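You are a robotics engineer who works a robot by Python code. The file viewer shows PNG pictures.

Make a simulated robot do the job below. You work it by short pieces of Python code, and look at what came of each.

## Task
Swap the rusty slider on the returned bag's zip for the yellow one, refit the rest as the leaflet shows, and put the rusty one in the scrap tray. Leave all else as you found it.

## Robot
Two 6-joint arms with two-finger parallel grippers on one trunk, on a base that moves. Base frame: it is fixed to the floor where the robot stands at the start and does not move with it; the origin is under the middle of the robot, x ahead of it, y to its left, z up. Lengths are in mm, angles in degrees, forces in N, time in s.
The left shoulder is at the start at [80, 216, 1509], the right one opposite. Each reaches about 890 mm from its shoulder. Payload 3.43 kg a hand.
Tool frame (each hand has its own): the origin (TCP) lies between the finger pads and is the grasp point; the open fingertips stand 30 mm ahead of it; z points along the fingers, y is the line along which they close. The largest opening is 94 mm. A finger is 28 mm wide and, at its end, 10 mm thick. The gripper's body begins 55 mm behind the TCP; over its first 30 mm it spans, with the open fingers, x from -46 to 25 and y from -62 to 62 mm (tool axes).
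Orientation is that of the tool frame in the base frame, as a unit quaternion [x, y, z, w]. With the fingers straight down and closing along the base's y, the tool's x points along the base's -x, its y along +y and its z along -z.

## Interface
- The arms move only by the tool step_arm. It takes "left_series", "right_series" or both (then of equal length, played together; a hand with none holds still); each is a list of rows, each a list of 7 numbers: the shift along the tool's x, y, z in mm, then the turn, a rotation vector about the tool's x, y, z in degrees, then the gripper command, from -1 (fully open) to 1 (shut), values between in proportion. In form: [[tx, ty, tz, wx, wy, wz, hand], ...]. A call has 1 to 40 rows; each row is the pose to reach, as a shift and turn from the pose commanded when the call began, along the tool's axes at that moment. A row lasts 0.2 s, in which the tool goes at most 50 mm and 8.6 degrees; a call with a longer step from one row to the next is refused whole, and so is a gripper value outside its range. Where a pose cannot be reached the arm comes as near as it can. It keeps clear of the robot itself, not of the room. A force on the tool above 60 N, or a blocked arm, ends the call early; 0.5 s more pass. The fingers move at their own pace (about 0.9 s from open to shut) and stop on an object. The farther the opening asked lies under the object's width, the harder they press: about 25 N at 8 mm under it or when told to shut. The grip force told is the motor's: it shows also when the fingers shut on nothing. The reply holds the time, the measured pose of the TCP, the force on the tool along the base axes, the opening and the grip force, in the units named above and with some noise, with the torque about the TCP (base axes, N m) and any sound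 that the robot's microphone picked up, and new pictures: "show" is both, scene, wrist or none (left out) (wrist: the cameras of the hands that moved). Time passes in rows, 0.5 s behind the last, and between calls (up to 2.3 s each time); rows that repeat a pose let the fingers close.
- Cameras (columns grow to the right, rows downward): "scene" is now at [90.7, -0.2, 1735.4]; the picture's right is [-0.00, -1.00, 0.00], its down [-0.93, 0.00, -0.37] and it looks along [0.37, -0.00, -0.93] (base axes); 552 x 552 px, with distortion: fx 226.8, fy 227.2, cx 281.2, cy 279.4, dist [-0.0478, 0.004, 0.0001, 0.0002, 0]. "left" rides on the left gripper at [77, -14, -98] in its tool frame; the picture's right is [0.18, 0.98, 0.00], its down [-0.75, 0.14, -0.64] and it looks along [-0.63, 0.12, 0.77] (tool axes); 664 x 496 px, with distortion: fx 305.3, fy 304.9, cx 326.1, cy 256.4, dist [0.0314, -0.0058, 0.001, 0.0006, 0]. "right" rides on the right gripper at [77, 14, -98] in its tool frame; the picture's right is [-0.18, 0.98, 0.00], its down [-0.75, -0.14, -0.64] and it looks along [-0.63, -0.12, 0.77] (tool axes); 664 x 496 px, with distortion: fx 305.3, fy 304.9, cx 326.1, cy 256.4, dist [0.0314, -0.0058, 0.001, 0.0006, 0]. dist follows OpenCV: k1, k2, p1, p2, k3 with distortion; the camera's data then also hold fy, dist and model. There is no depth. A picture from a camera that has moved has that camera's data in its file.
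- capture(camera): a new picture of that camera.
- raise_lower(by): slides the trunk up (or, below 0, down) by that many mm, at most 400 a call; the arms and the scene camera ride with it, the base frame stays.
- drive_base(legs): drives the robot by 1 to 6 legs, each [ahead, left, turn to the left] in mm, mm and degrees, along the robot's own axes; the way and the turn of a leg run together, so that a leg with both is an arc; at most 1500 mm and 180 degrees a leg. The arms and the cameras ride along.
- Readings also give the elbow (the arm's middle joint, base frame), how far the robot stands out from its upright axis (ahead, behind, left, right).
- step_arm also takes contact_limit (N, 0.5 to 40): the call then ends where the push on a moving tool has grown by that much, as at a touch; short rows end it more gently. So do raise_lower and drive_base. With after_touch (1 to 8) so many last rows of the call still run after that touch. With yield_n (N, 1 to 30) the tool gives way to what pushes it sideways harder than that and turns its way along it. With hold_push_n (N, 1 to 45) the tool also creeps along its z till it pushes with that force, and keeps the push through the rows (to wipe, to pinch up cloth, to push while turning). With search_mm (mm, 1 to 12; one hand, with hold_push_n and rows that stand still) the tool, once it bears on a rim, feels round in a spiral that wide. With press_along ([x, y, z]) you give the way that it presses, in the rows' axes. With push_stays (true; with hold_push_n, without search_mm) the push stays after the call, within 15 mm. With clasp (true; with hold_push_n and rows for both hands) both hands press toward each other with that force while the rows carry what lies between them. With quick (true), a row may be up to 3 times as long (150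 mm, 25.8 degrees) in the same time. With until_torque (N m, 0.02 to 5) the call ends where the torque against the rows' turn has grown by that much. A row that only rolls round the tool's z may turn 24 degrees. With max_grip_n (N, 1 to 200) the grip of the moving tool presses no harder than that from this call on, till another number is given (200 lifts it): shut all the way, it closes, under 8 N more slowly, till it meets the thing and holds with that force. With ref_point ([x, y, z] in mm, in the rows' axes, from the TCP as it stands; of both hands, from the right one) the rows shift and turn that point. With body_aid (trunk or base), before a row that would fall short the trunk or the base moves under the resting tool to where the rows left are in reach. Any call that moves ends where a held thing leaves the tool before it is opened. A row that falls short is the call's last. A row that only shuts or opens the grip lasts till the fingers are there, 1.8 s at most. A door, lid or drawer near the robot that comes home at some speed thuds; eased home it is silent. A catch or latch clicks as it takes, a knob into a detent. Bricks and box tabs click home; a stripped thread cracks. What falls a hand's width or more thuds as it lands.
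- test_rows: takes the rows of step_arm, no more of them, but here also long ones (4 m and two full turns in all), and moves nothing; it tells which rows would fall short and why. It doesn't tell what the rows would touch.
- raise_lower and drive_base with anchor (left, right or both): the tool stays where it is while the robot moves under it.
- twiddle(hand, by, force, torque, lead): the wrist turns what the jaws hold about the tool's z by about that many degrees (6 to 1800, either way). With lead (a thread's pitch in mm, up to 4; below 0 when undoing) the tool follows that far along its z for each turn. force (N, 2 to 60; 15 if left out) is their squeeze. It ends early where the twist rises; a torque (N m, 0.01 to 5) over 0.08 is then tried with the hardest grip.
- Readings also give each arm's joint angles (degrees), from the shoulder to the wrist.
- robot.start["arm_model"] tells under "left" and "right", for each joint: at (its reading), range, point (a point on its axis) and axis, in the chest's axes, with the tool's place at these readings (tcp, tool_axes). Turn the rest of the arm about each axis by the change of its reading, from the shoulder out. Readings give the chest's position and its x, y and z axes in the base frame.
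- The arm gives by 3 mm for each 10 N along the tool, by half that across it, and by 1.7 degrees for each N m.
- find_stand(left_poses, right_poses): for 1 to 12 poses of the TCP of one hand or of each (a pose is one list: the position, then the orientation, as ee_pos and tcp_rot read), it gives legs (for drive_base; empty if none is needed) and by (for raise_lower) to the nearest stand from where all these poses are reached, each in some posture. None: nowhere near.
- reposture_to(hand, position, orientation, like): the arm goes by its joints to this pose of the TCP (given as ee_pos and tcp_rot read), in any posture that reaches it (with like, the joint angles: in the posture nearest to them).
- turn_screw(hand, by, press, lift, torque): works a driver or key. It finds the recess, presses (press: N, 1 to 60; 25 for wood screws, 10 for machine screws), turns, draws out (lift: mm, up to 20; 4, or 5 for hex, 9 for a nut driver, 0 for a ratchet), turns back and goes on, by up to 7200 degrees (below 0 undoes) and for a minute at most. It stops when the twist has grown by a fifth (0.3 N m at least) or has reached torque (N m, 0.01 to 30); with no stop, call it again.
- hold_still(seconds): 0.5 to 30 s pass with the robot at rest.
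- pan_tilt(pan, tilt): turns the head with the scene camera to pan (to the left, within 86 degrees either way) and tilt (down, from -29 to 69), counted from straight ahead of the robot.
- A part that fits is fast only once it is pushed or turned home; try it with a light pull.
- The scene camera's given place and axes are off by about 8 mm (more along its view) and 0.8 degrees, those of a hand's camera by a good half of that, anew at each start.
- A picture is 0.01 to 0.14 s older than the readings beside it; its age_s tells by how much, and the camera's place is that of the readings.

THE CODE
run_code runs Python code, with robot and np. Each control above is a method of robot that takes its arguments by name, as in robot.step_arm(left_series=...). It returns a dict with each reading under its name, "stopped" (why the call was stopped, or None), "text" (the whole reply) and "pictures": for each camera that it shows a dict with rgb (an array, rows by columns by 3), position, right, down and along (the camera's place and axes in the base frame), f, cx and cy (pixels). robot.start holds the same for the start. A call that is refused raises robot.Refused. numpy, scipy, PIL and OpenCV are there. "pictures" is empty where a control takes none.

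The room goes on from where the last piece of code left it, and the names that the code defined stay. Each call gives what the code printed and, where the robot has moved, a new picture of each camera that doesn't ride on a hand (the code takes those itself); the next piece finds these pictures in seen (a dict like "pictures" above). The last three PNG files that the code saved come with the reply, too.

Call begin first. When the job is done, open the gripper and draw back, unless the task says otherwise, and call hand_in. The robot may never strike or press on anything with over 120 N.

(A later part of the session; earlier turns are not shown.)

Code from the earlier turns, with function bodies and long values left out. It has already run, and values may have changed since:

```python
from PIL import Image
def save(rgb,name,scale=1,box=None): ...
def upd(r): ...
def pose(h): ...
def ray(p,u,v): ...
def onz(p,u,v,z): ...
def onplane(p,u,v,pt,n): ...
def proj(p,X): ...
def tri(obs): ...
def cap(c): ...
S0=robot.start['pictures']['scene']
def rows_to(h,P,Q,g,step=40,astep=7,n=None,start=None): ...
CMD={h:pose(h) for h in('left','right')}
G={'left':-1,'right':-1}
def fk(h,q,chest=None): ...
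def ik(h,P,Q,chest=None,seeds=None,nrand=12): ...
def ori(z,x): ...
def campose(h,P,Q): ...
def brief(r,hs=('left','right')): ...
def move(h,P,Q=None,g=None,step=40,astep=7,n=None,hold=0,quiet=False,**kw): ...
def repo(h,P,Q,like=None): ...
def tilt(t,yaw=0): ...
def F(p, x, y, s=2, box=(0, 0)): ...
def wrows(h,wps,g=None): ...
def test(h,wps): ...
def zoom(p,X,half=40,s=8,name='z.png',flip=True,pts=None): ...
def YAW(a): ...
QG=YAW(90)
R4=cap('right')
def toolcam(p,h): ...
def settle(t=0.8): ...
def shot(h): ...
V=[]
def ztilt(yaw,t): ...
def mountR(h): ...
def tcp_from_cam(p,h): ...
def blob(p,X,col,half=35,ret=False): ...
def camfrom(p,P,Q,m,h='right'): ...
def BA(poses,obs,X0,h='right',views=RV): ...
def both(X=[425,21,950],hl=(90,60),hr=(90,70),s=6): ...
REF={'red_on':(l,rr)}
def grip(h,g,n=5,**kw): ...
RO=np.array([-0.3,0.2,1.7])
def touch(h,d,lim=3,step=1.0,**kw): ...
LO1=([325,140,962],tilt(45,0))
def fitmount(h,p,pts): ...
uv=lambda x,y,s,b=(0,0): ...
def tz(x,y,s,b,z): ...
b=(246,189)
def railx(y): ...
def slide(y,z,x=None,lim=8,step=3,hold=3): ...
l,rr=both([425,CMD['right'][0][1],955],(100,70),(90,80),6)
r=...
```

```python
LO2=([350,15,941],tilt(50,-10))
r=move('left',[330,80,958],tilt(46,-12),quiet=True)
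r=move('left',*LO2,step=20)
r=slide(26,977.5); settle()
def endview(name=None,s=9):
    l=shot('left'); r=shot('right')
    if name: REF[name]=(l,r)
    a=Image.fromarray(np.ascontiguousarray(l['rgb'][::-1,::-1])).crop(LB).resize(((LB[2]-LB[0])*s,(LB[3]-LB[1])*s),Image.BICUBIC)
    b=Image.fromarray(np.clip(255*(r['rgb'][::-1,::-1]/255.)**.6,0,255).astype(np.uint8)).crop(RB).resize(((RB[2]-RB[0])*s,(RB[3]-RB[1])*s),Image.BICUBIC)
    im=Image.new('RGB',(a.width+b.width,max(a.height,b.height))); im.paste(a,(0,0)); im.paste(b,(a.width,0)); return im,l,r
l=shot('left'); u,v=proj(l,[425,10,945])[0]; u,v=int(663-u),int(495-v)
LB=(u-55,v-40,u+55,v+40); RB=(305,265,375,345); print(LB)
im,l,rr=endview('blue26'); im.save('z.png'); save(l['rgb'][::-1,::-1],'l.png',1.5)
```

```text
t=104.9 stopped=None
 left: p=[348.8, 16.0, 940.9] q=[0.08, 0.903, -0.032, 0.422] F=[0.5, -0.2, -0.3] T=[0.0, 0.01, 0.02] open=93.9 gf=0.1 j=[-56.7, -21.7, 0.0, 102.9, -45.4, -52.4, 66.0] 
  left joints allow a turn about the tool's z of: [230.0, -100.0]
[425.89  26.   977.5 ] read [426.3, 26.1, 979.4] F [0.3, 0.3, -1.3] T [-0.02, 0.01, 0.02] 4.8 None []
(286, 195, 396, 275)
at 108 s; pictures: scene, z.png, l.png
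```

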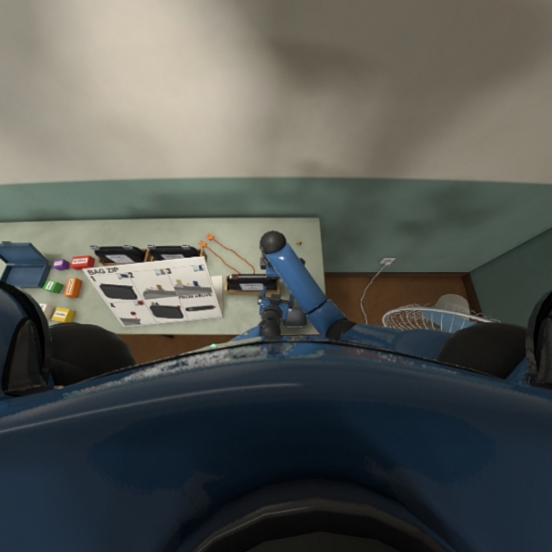

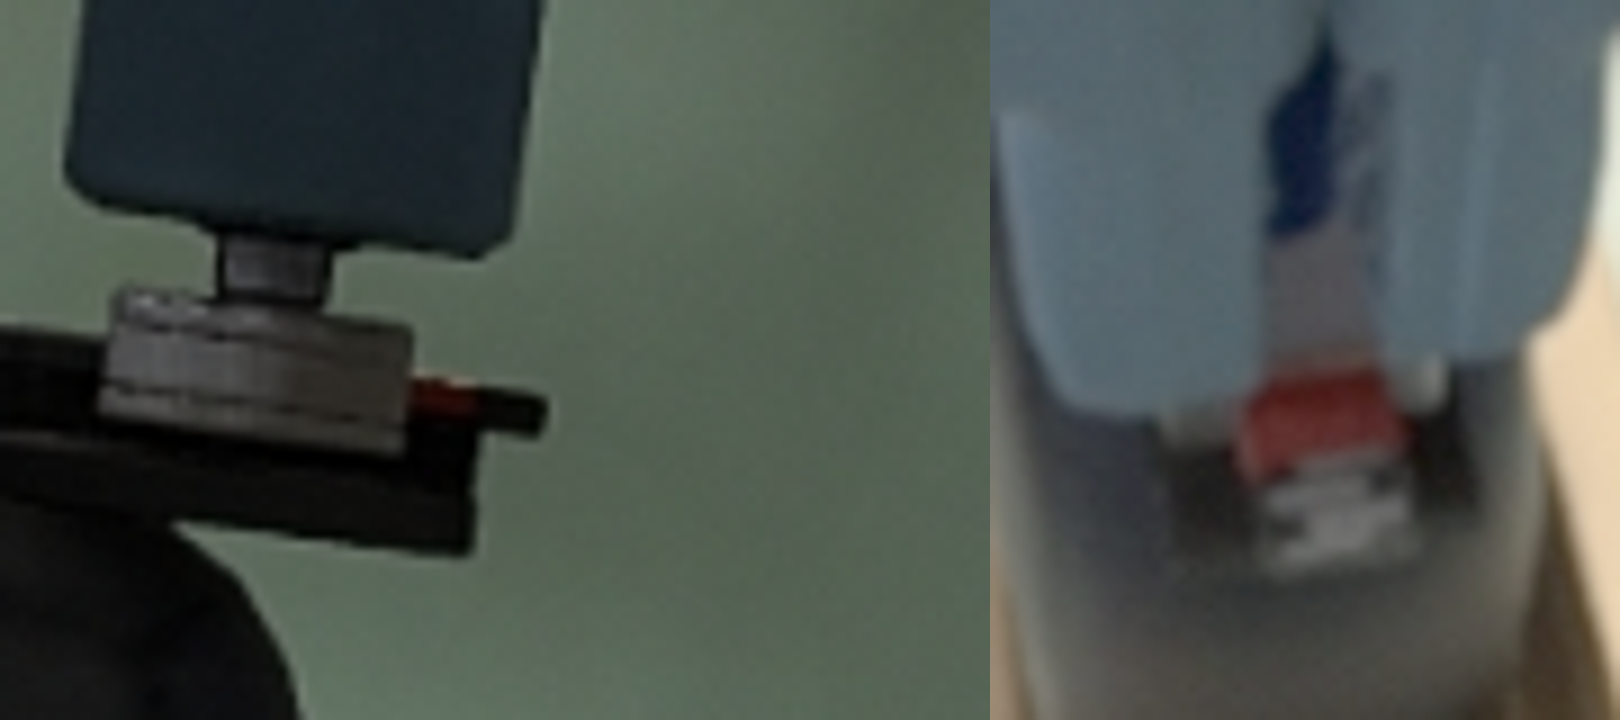

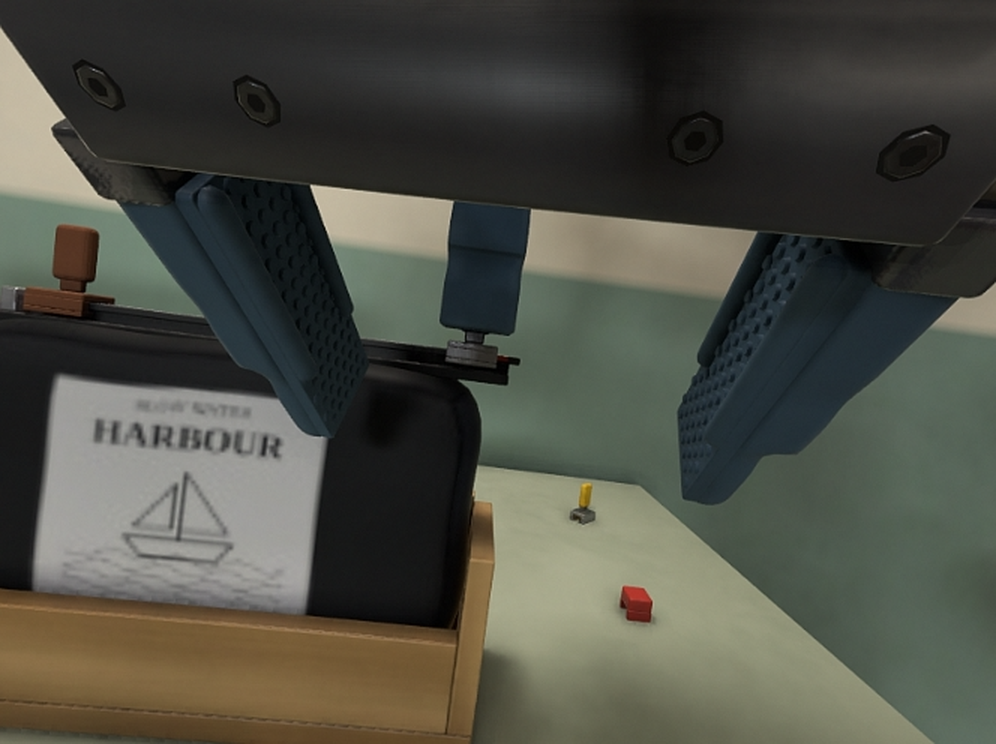

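```python
def probe(P,n=8):
    rows=rows_to('right',P,CMD['right'][1],G['right'],n=2); rows+=[rows[-1]]*n
    r=upd(robot.step_arm(right_series=rows)); CMD['right']=(np.array(P,float),CMD['right'][1]); return r
ims=[]
for dx,dz in [(0,0),(0,-.7),(0,-1.4),(0,0),(0,.7),(0,0),(.7,0),(1.4,0),(0,0),(-.7,0),(-1.4,0),(0,0)]:
    r=probe([425.9+dx,22,977.5+dz]); print(dx,dz,r['right_force'],r['right_wrist_torque'],r['right_ee_pos'])
    if (dx,dz) in[(0,-1.4),(0,.7),(1.4,0),(-1.4,0)]: ims.append(endview(f'probe{dx}_{dz}',6)[0])
    if np.linalg.norm(r['right_force'])>10: probe([425.9,22,977.5]); break
im=Image.new('RGB',(ims[0].width*2,ims[0].height*2))
for i,a in enumerate(ims): im.paste(a,(a.width*(i%2),a.height*(i//2)))
im.save('z.png')
```

```text
0 0 [-0.4, 0.2, -0.1] [-0.04, 0.01, -0.03] [425.3, 23.0, 978.5]
0 -0.7 [1.5, 0.4, 0.1] [0.02, 0.0, 0.01] [425.4, 23.1, 978.1]
0 -1.4 [0.3, 0.2, -0.9] [0.03, -0.01, -0.01] [425.5, 23.1, 978.0]
0 0 [-0.3, -0.2, 0.5] [-0.01, 0.01, -0.01] [425.5, 23.1, 978.0]
0 0.7 [-0.1, -0.1, -0.4] [0.0, -0.03, 0.0] [425.7, 23.1, 978.5]
0 0 [0.3, 0.7, 1.0] [0.02, 0.02, 0.0] [425.3, 22.7, 978.4]
0.7 0 [-0.1, -0.8, 0.1] [-0.03, -0.03, 0.0] [427.0, 22.8, 978.1]
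1.4 0 [-0.4, 0.8, 0.8] [0.03, 0.01, -0.01] [427.0, 22.8, 978.1]
0 0 [0.3, 0.6, 0.7] [0.01, 0.03, -0.04] [425.0, 21.8, 979.8]
-0.7 0 [0.6, 0.0, -0.2] [-0.05, 0.01, -0.02] [425.0, 21.7, 979.8]
-1.4 0 [1.4, 0.2, 0.3] [0.02, 0.01, 0.0] [424.3, 22.6, 977.4]
0 0 [0.3, -1.0, 0.1] [0.04, -0.01, -0.01] [425.0, 21.7, 979.0]
at 133 s; pictures: scene
```

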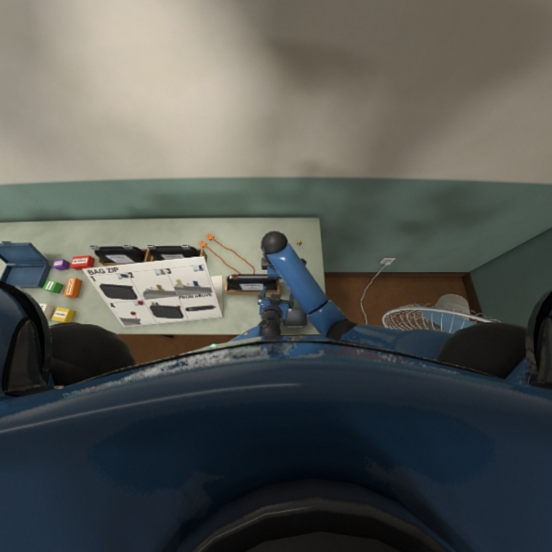

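View /workdir/runs/start0/z.png

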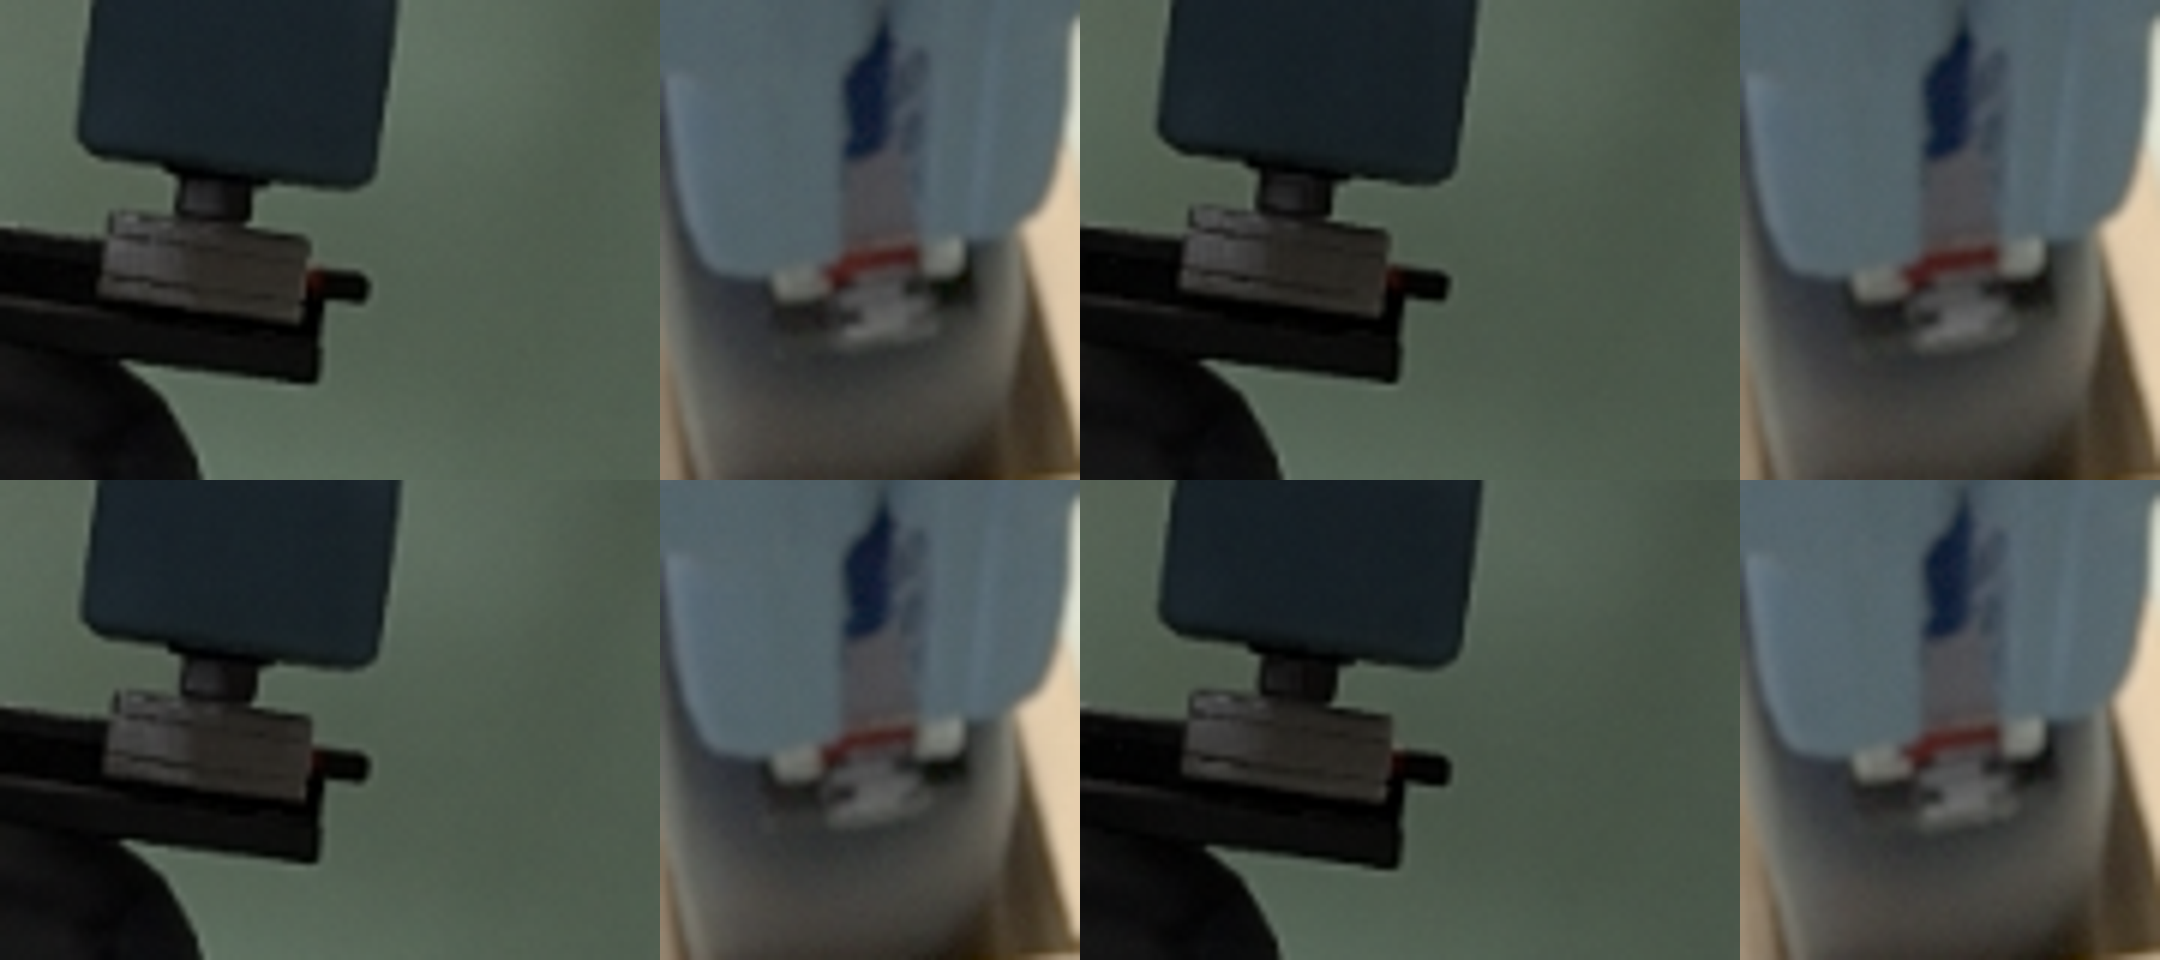

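```python
ims=[]
for y in (12,3,-2,-6,-12):
    r=slide(y,977.5,step=2); settle(.5)
    a,l,rr=endview(f'blue{y}',5); ims.append(a)
    if r['stopped']: break
im=Image.new('RGB',(ims[0].width*2,ims[0].height*3))
for i,a in enumerate(ims): im.paste(a,(a.width*(i%2),a.height*(i//2)))
im.save('z.png'); save(REF['blue-6'][1]['rgb'][::-1,::-1],'r.png',3,(200,200,480,496))
```

```text
[425.94  12.   977.5 ] read [424.1, 13.0, 977.3] F [-0.2, -0.6, 0.2] T [-0.01, -0.01, 0.03] 4.8 None []
[425.98   3.   977.5 ] read [426.3, 3.3, 978.2] F [0.0, -0.3, -0.9] T [0.0, -0.03, -0.01] 4.8 None []
[425.99  -2.   977.5 ] read [426.3, -1.1, 978.2] F [-0.1, -0.5, -0.5] T [-0.03, 0.03, 0.04] 4.8 None []
[426.01  -6.   977.5 ] read [424.6, -4.5, 978.2] F [0.7, -0.3, -0.8] T [0.01, -0.02, 0.0] 4.8 None []
[426.03 -12.   977.5 ] read [425.5, -11.5, 978.6] F [0.1, -0.3, -0.2] T [0.02, 0.01, 0.01] 4.8 None []
at 144 s; pictures: scene, z.png, r.png
```

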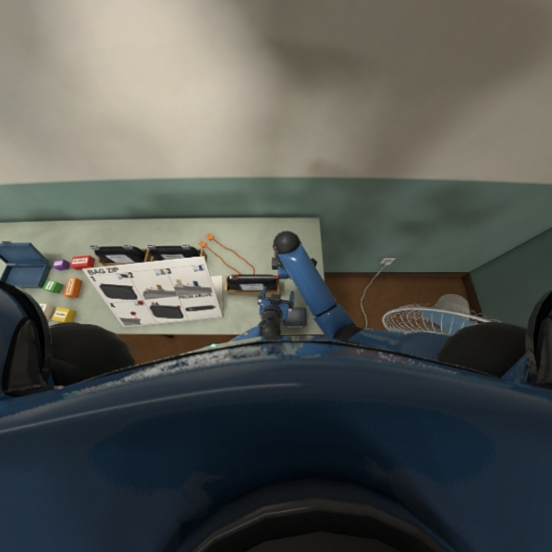

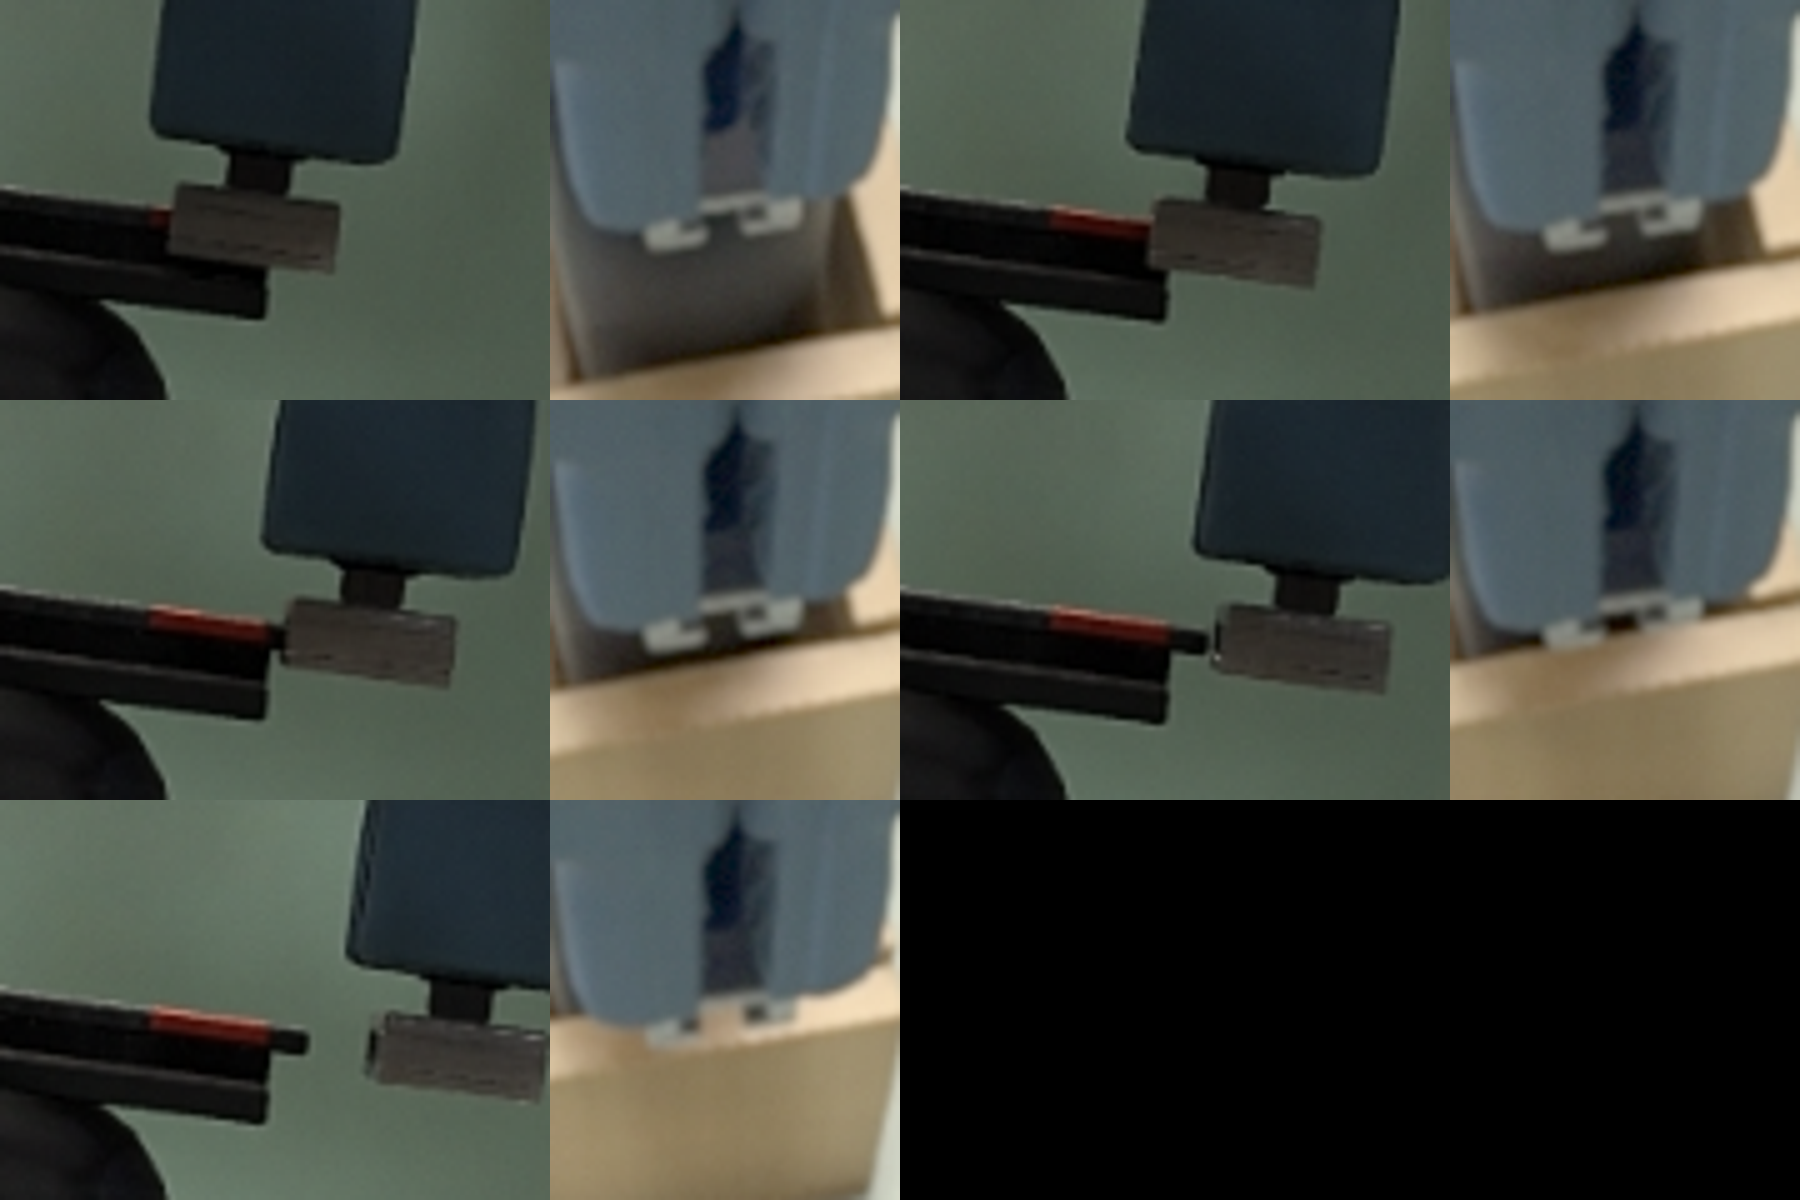

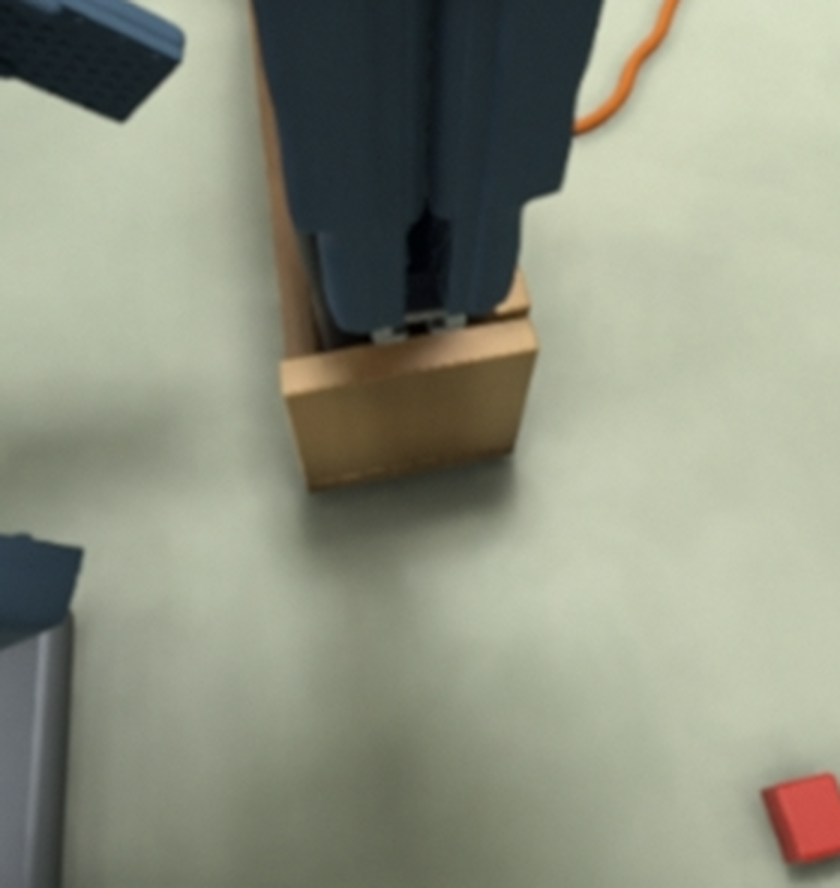

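```python
r=move('right',[445,-115,985],QG,quiet=True)
r=move('right',[445,-115,858],QG,hold=2,quiet=True)
r=touch('right',[0,0,-24],3)
REF['blue_table_grip']=shot('right'); BLUE_T=CMD['right'][0].copy()
```

```text
t=150.3 stopped=stopped in row 17 (right hand): the force on the tool changed by as much as was asked; the commanded pose now lies on the row's line, as far along as the tool got
 right: p=[445.4, -115.5, 844.2] q=[-0.707, 0.707, -0.001, -0.001] F=[-0.9, -1.0, 1.4] T=[-0.04, -0.01, -0.04] open=4.8 gf=25.1 j=[-15.5, 6.2, 0.0, 71.6, -0.1, -77.8, -74.5] 
  right joints allow a turn about the tool's z of: [240.0, -90.0] | stopped in row 17 (right hand): the force on the tool changed by as much as was asked; the commanded pose now lies on the row's line, as far along as the tool got
CMD [ 445.  -115.   842.5]
at 150 s; pictures: scene
```

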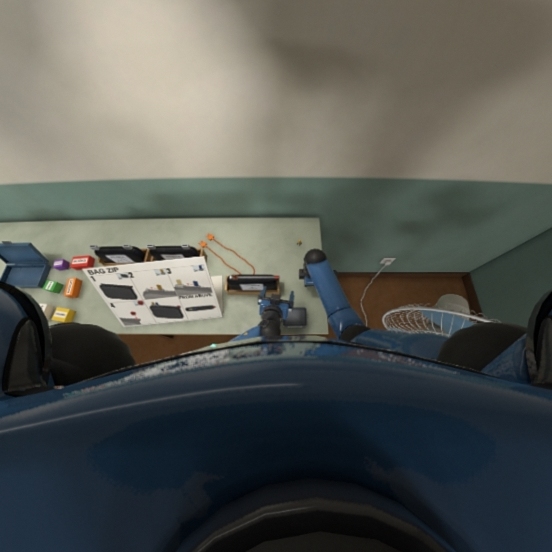

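```python
r=grip('right',0.55,4); settle(.5)
a=shot('right'); REF['blue_table_open']=a
r=move('right',BLUE_T+[0,0,35],QG,step=10,hold=2,quiet=True)
b=shot('right'); REF['blue_table_35']=b
def rcrop(p,box=(285,230,395,350),s=6,gam=.8):
    return Image.fromarray(np.clip(255*(p['rgb'][::-1,::-1]/255.)**gam,0,255).astype(np.uint8)).crop(box).resize(((box[2]-box[0])*s,(box[3]-box[1])*s),Image.BICUBIC)
def side(ims,name='z.png'):
    im=Image.new('RGB',(sum(a.width for a in ims),max(a.height for a in ims))); x=0
    for a in ims: im.paste(a,(x,0)); x+=a.width
    im.save(name)
side([rcrop(a),rcrop(b)])
r=move('right',[445,-115,1020],QG,quiet=True)
r=move('left',[330,80,958],tilt(46,-12),quiet=True)
r=move('left',*LO1,quiet=True)
r=move('right',[425,60,1020],QG,quiet=True)
r=move('right',[425.3,182.5,1012],QG,hold=2); settle()
l,rr=both([425,175,962],(100,70),(90,80),6)
```

```text
t=151.6 stopped=None
 right: p=[445.5, -115.5, 843.9] q=[-0.707, 0.707, -0.001, -0.001] F=[-0.8, 0.4, 0.8] T=[0.02, -0.01, -0.02] open=20.9 gf=0.0 j=[-15.5, 6.2, 0.0, 71.5, -0.1, -77.8, -74.5] 
  right joints allow a turn about the tool's z of: [240.0, -90.0]
t=159.7 stopped=None
 right: p=[422.2, 181.8, 1013.4] q=[0.707, -0.707, 0.001, 0.0] F=[0.6, -0.2, -0.3] T=[0.0, 0.03, -0.01] open=20.9 gf=0.0 j=[-49.4, 28.5, 0.0, 70.1, 0.0, -98.7, -40.6] 
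  right joints allow a turn about the tool's z of: [210.0, -130.0]
l.png box (205, 156) scale 6
r.png box (258, 238) scale 6
at 161 s; pictures: scene, z.png, l.png, r.png
```

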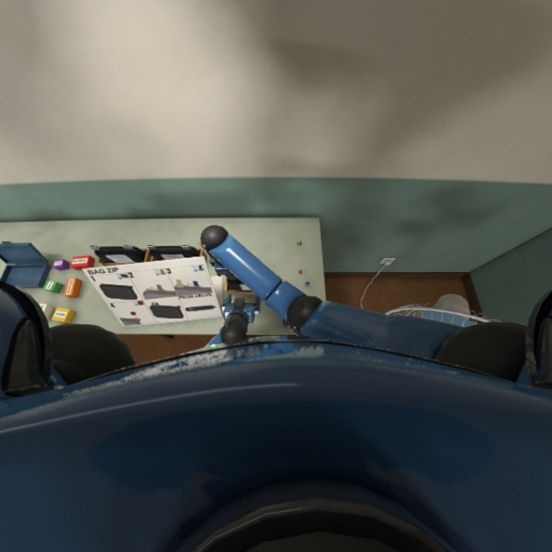

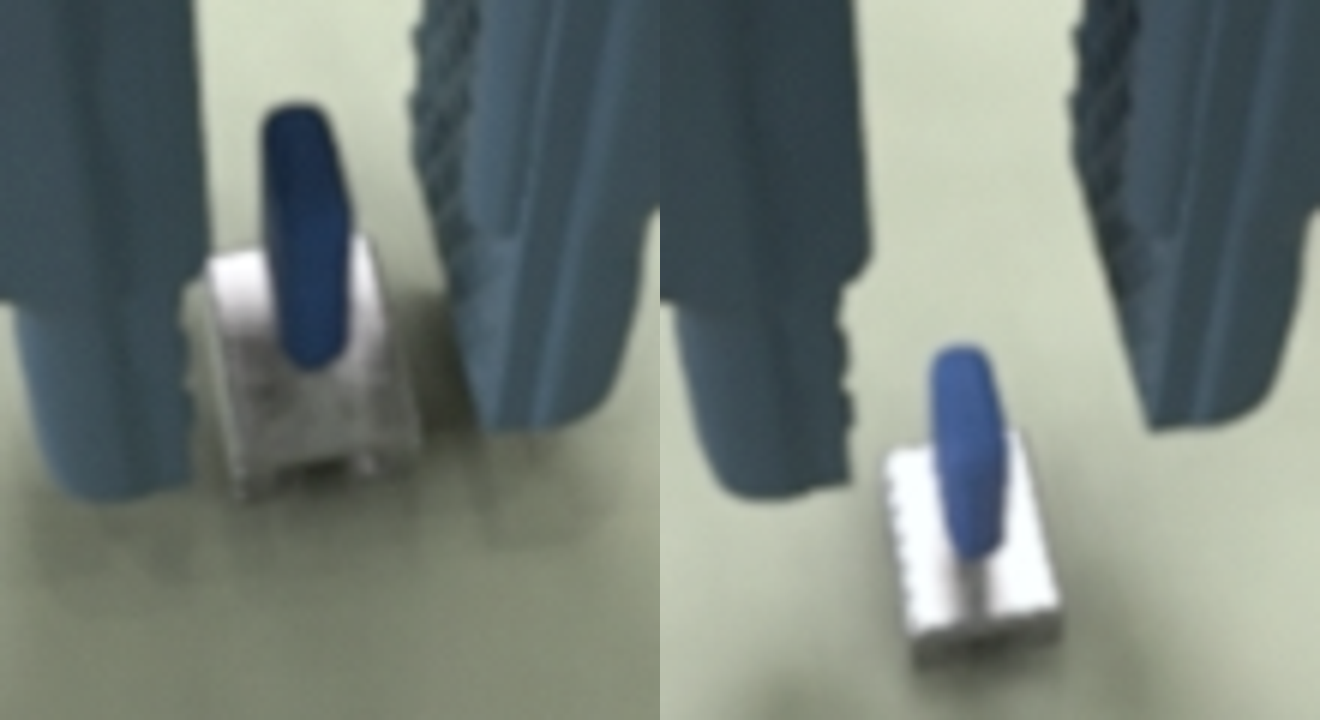

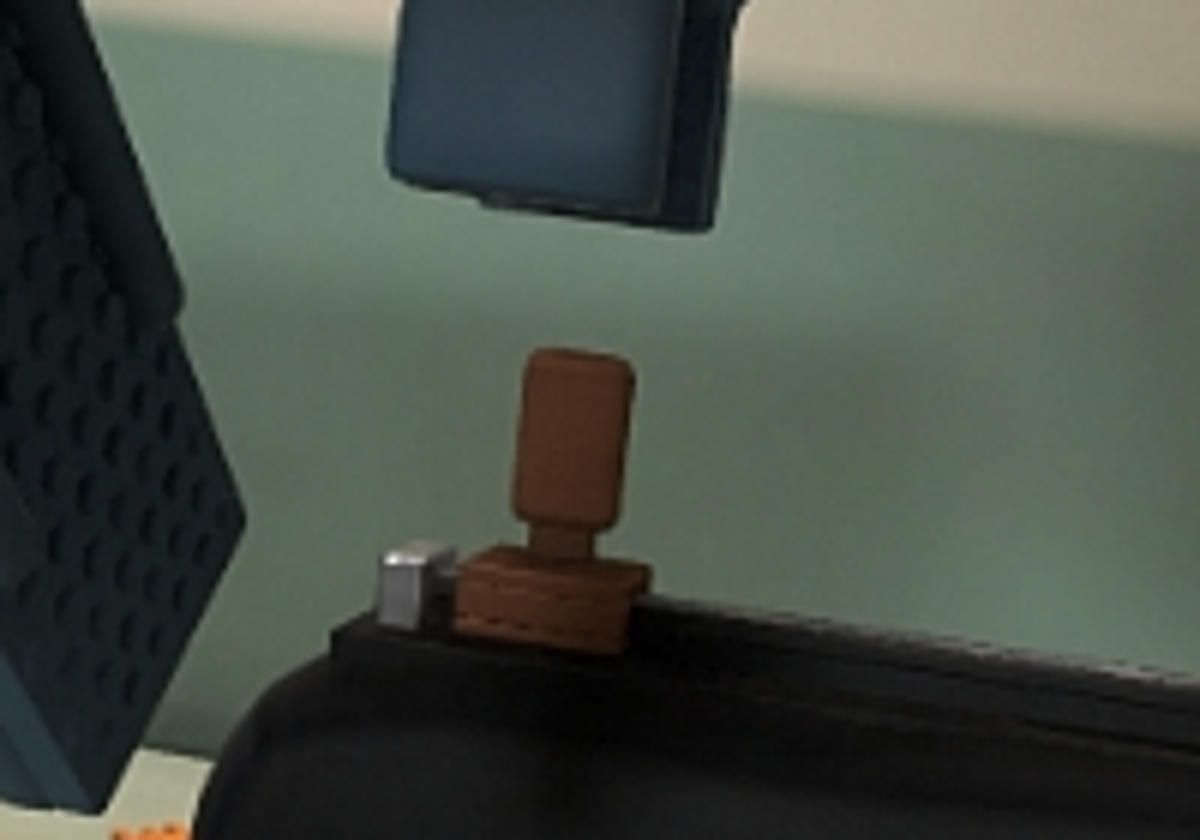

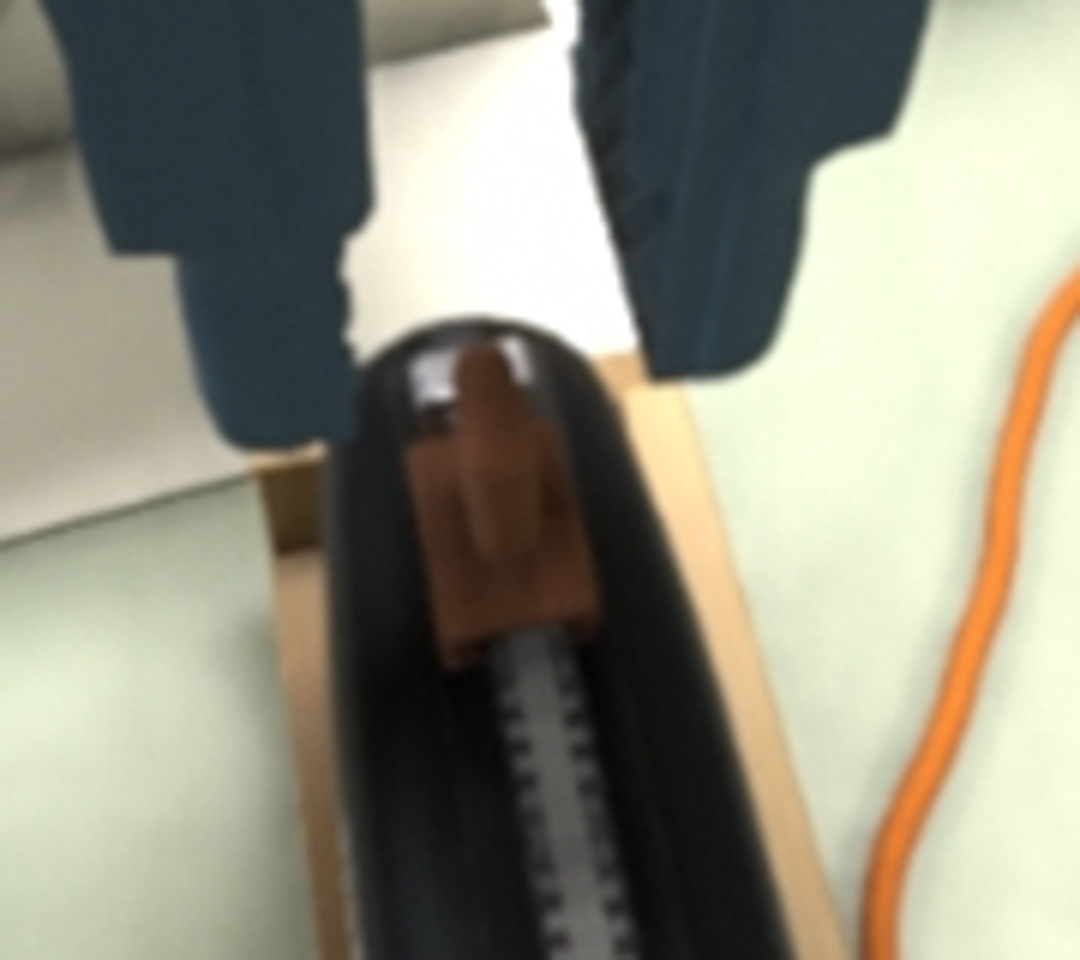

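```python
r=move('right',[425.6,179,977.5],QG,contact_limit=4,hold=2); settle(.5)
a=shot('right')
side([rcrop(a),rcrop(REF['blue_table_open'])])
if not r['stopped']:
    r=grip('right',1,5)
    l,rr=both([425,175,955],(100,70),(90,80),6)
```

```text
t=162.5 stopped=None
 right: p=[423.2, 179.7, 978.1] q=[0.707, -0.707, 0.001, 0.0] F=[-0.9, 0.7, 0.0] T=[0.01, 0.02, 0.02] open=20.9 gf=0.2 j=[-49.0, 28.2, 0.0, 64.1, 0.0, -92.4, -41.0] 
  right joints allow a turn about the tool's z of: [210.0, -130.0]
t=164.8 stopped=None
 right: p=[423.5, 179.9, 977.9] q=[0.707, -0.707, 0.001, 0.0] F=[-0.1, -0.4, 0.1] T=[-0.01, 0.01, 0.0] open=4.9 gf=24.9 j=[-49.0, 28.3, 0.0, 64.0, 0.0, -92.4, -41.0] 
  right joints allow a turn about the tool's z of: [210.0, -130.0]
l.png box (204, 166) scale 6
r.png box (255, 202) scale 6
at 165 s; pictures: scene, z.png, l.png, r.png
```

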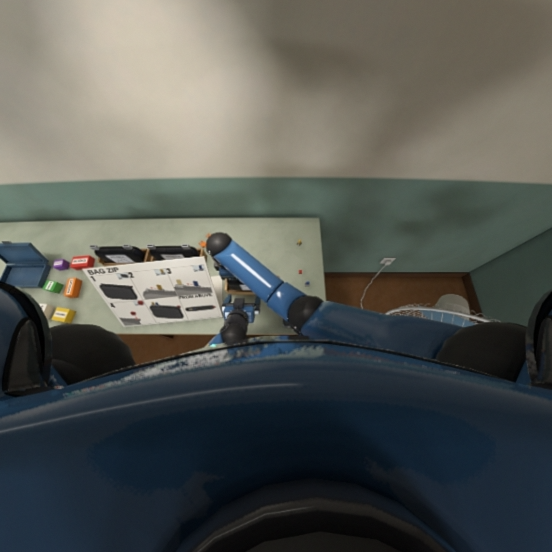

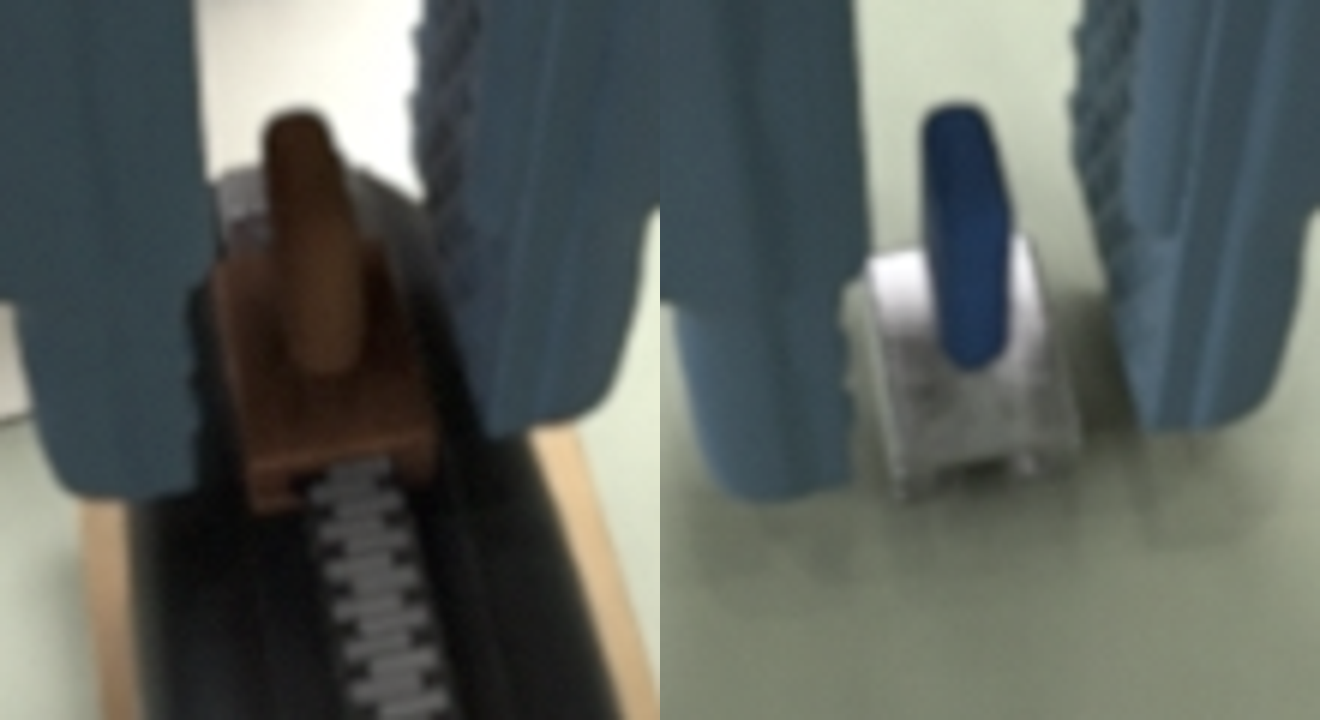

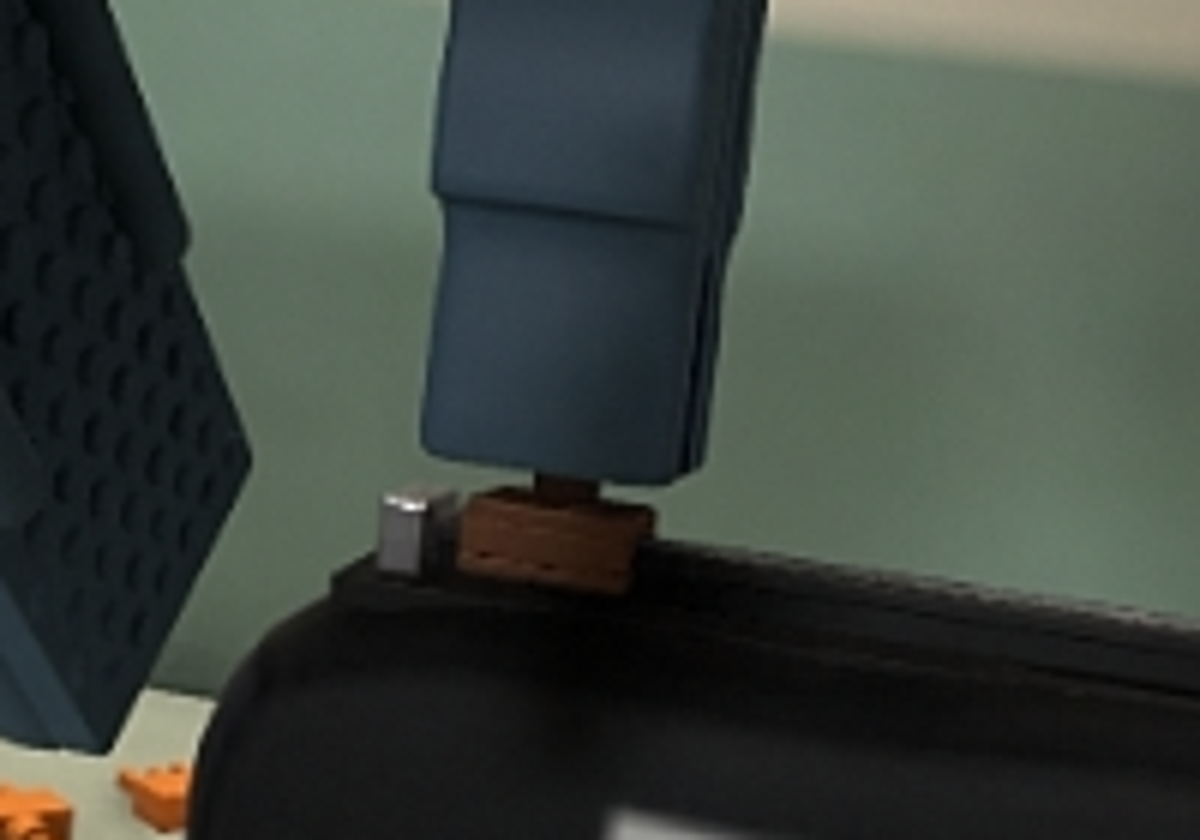

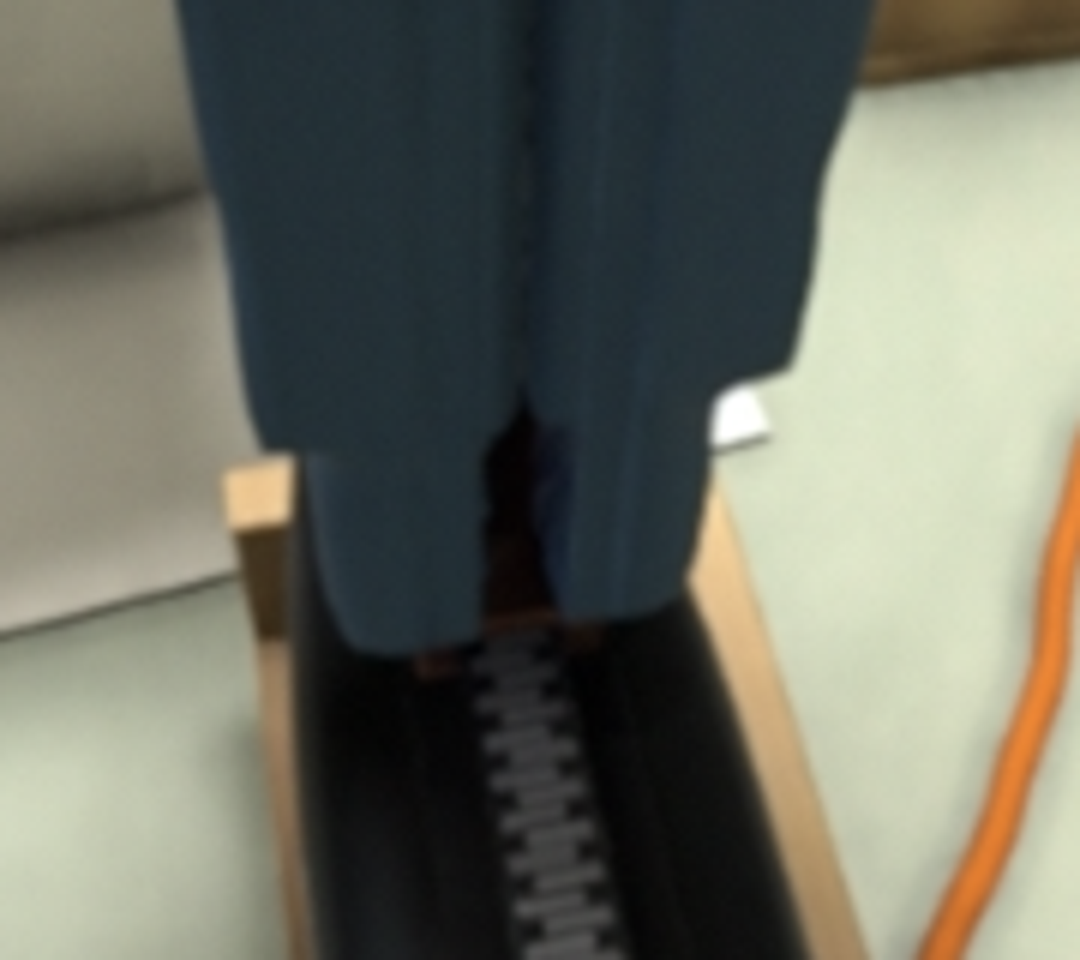

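```python
for y in (165,125,85,45,20,5,-6,-20):
    r=slide(y,977.5,x=425.9)
    if y==-6: REF['rust-6']=(None,shot('right'))
    if r['stopped'] or np.linalg.norm(r['right_force'])>6: break
l=shot('left'); save(l['rgb'][::-1,::-1],'l.png',2)
print(onz(*F(R4,350,800),815), onz(*F(R4,452,702),820),onz(*F(R4,255,740),820))
for k,(x,y) in dict(a=(1398-1328,385),b=(1490-1328,293),c=(1485-1328,420)).items(): print(onz(*F(V[2],x,y,1),820))
for k,(x,y) in dict(a=(850,383),b=(918,383),c=(918,440),d=(850,440)).items(): print(onz(S0,x/3,180+y/3,820))
```

```text
[425.9 165.  977.5] read [425.7, 165.5, 978.5] F [-0.2, -0.2, -0.7] T [0.0, 0.02, -0.05] 4.9 None []
[425.9 125.  977.5] read [426.8, 126.2, 978.3] F [0.1, 0.0, -0.8] T [0.0, -0.02, -0.01] 4.9 None []
[425.9  85.  977.5] read [426.4, 86.1, 978.8] F [-0.1, -0.2, -1.8] T [0.03, -0.02, -0.01] 4.9 None []
[425.9  45.  977.5] read [424.9, 43.7, 978.3] F [-0.3, -0.3, -0.6] T [-0.02, -0.01, 0.0] 4.9 None []
[425.9  20.  977.5] read [426.5, 20.2, 979.6] F [0.6, -0.3, -0.7] T [0.01, 0.01, -0.01] 4.9 None []
[425.9   5.  977.5] read [425.1, 4.7, 980.1] F [0.4, 0.3, 0.3] T [-0.01, 0.01, -0.01] 4.9 None []
[425.9  -6.  977.5] read [424.6, -8.0, 980.0] F [-0.2, -0.1, -1.1] T [0.02, 0.01, -0.03] 4.9 None []
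[425.9 -20.  977.5] read [424.9, -20.6, 979.5] F [-0.3, 0.8, 0.2] T [-0.01, 0.02, -0.02] 4.9 None []
[291.34 -33.68 815.  ] [329.77  -3.98 820.  ] [252.24  -4.66 820.  ]
[ 252.07 -103.7   820.  ]
[257.92  -3.74 820.  ]
[ 340.44 -101.37  820.  ]
[328.4   -9.61 820.  ]
[ 328.1  -103.52  820.  ]
[ 249.78 -100.29  820.  ]
[250.1   -9.15 820.  ]
at 185 s; pictures: scene, l.png
```

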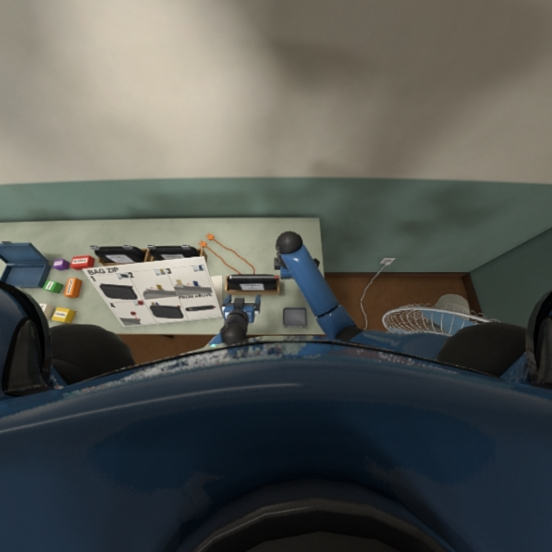

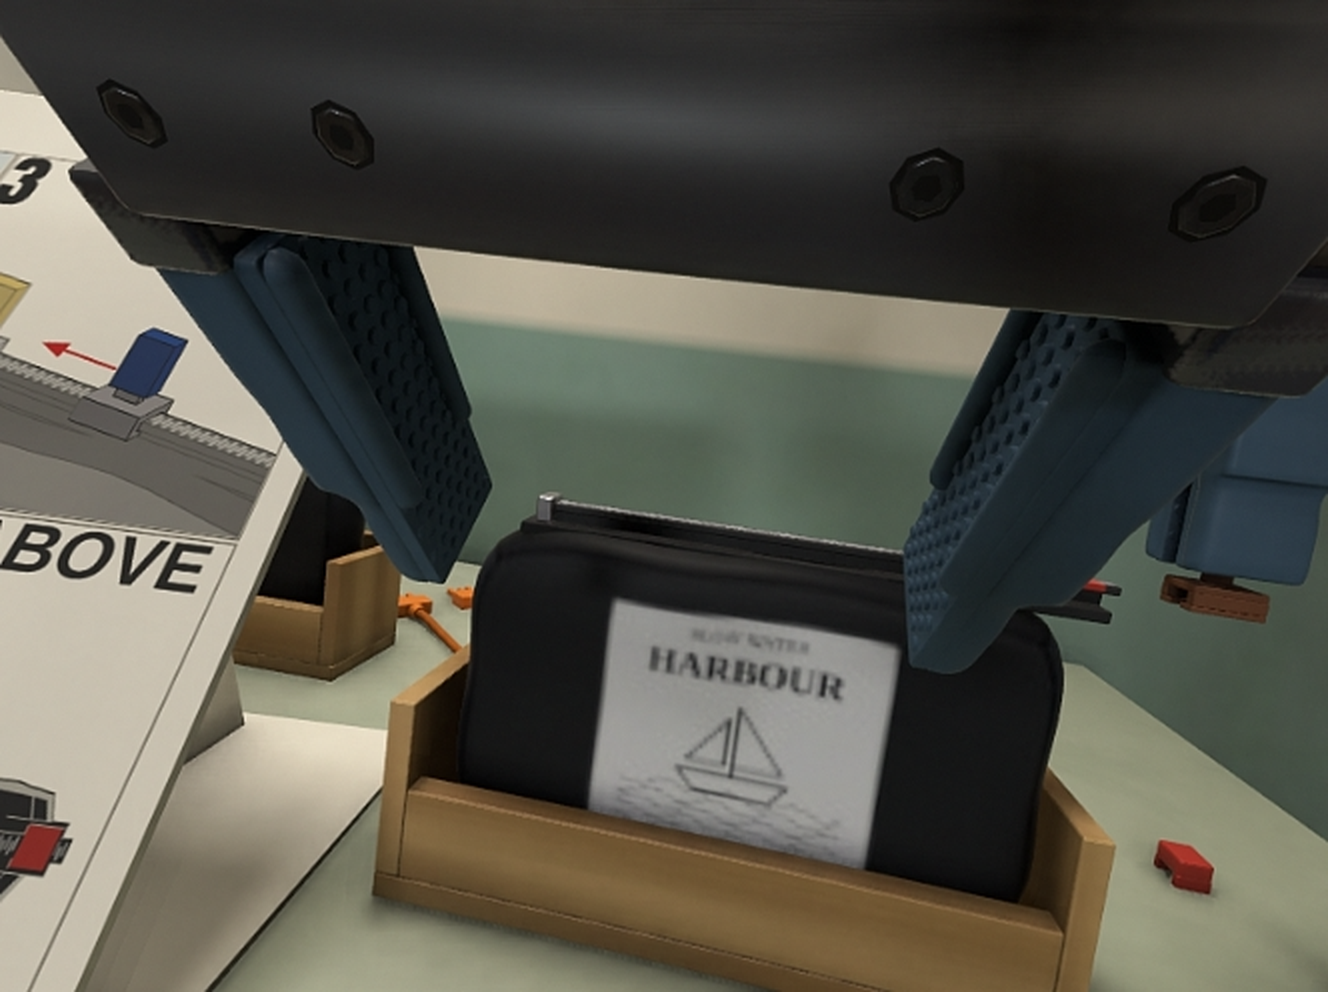

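```python
test('right',[([400,-55,980],QG),([295,-55,960],QG),([295,-55,840],QG)])
r=move('right',[400,-55,980],QG,quiet=True)
r=move('right',[295,-55,960],QG,quiet=True)
r=move('right',[295,-55,880],QG,hold=2)
rr=shot('right'); save(rr['rgb'][::-1,::-1],'r.png',1.5)
```

```text
every row is in reach
t=188.1 stopped=None
 right: p=[295.6, -53.6, 883.1] q=[0.707, -0.707, 0.001, 0.0] F=[-0.4, 0.8, -0.3] T=[-0.03, 0.01, -0.03] open=4.9 gf=24.3 j=[-37.0, -12.9, 0.0, 99.0, -0.1, -86.1, -53.0] 
  right joints allow a turn about the tool's z of: [220.0, -120.0]
at 188 s; pictures: scene, r.png
```

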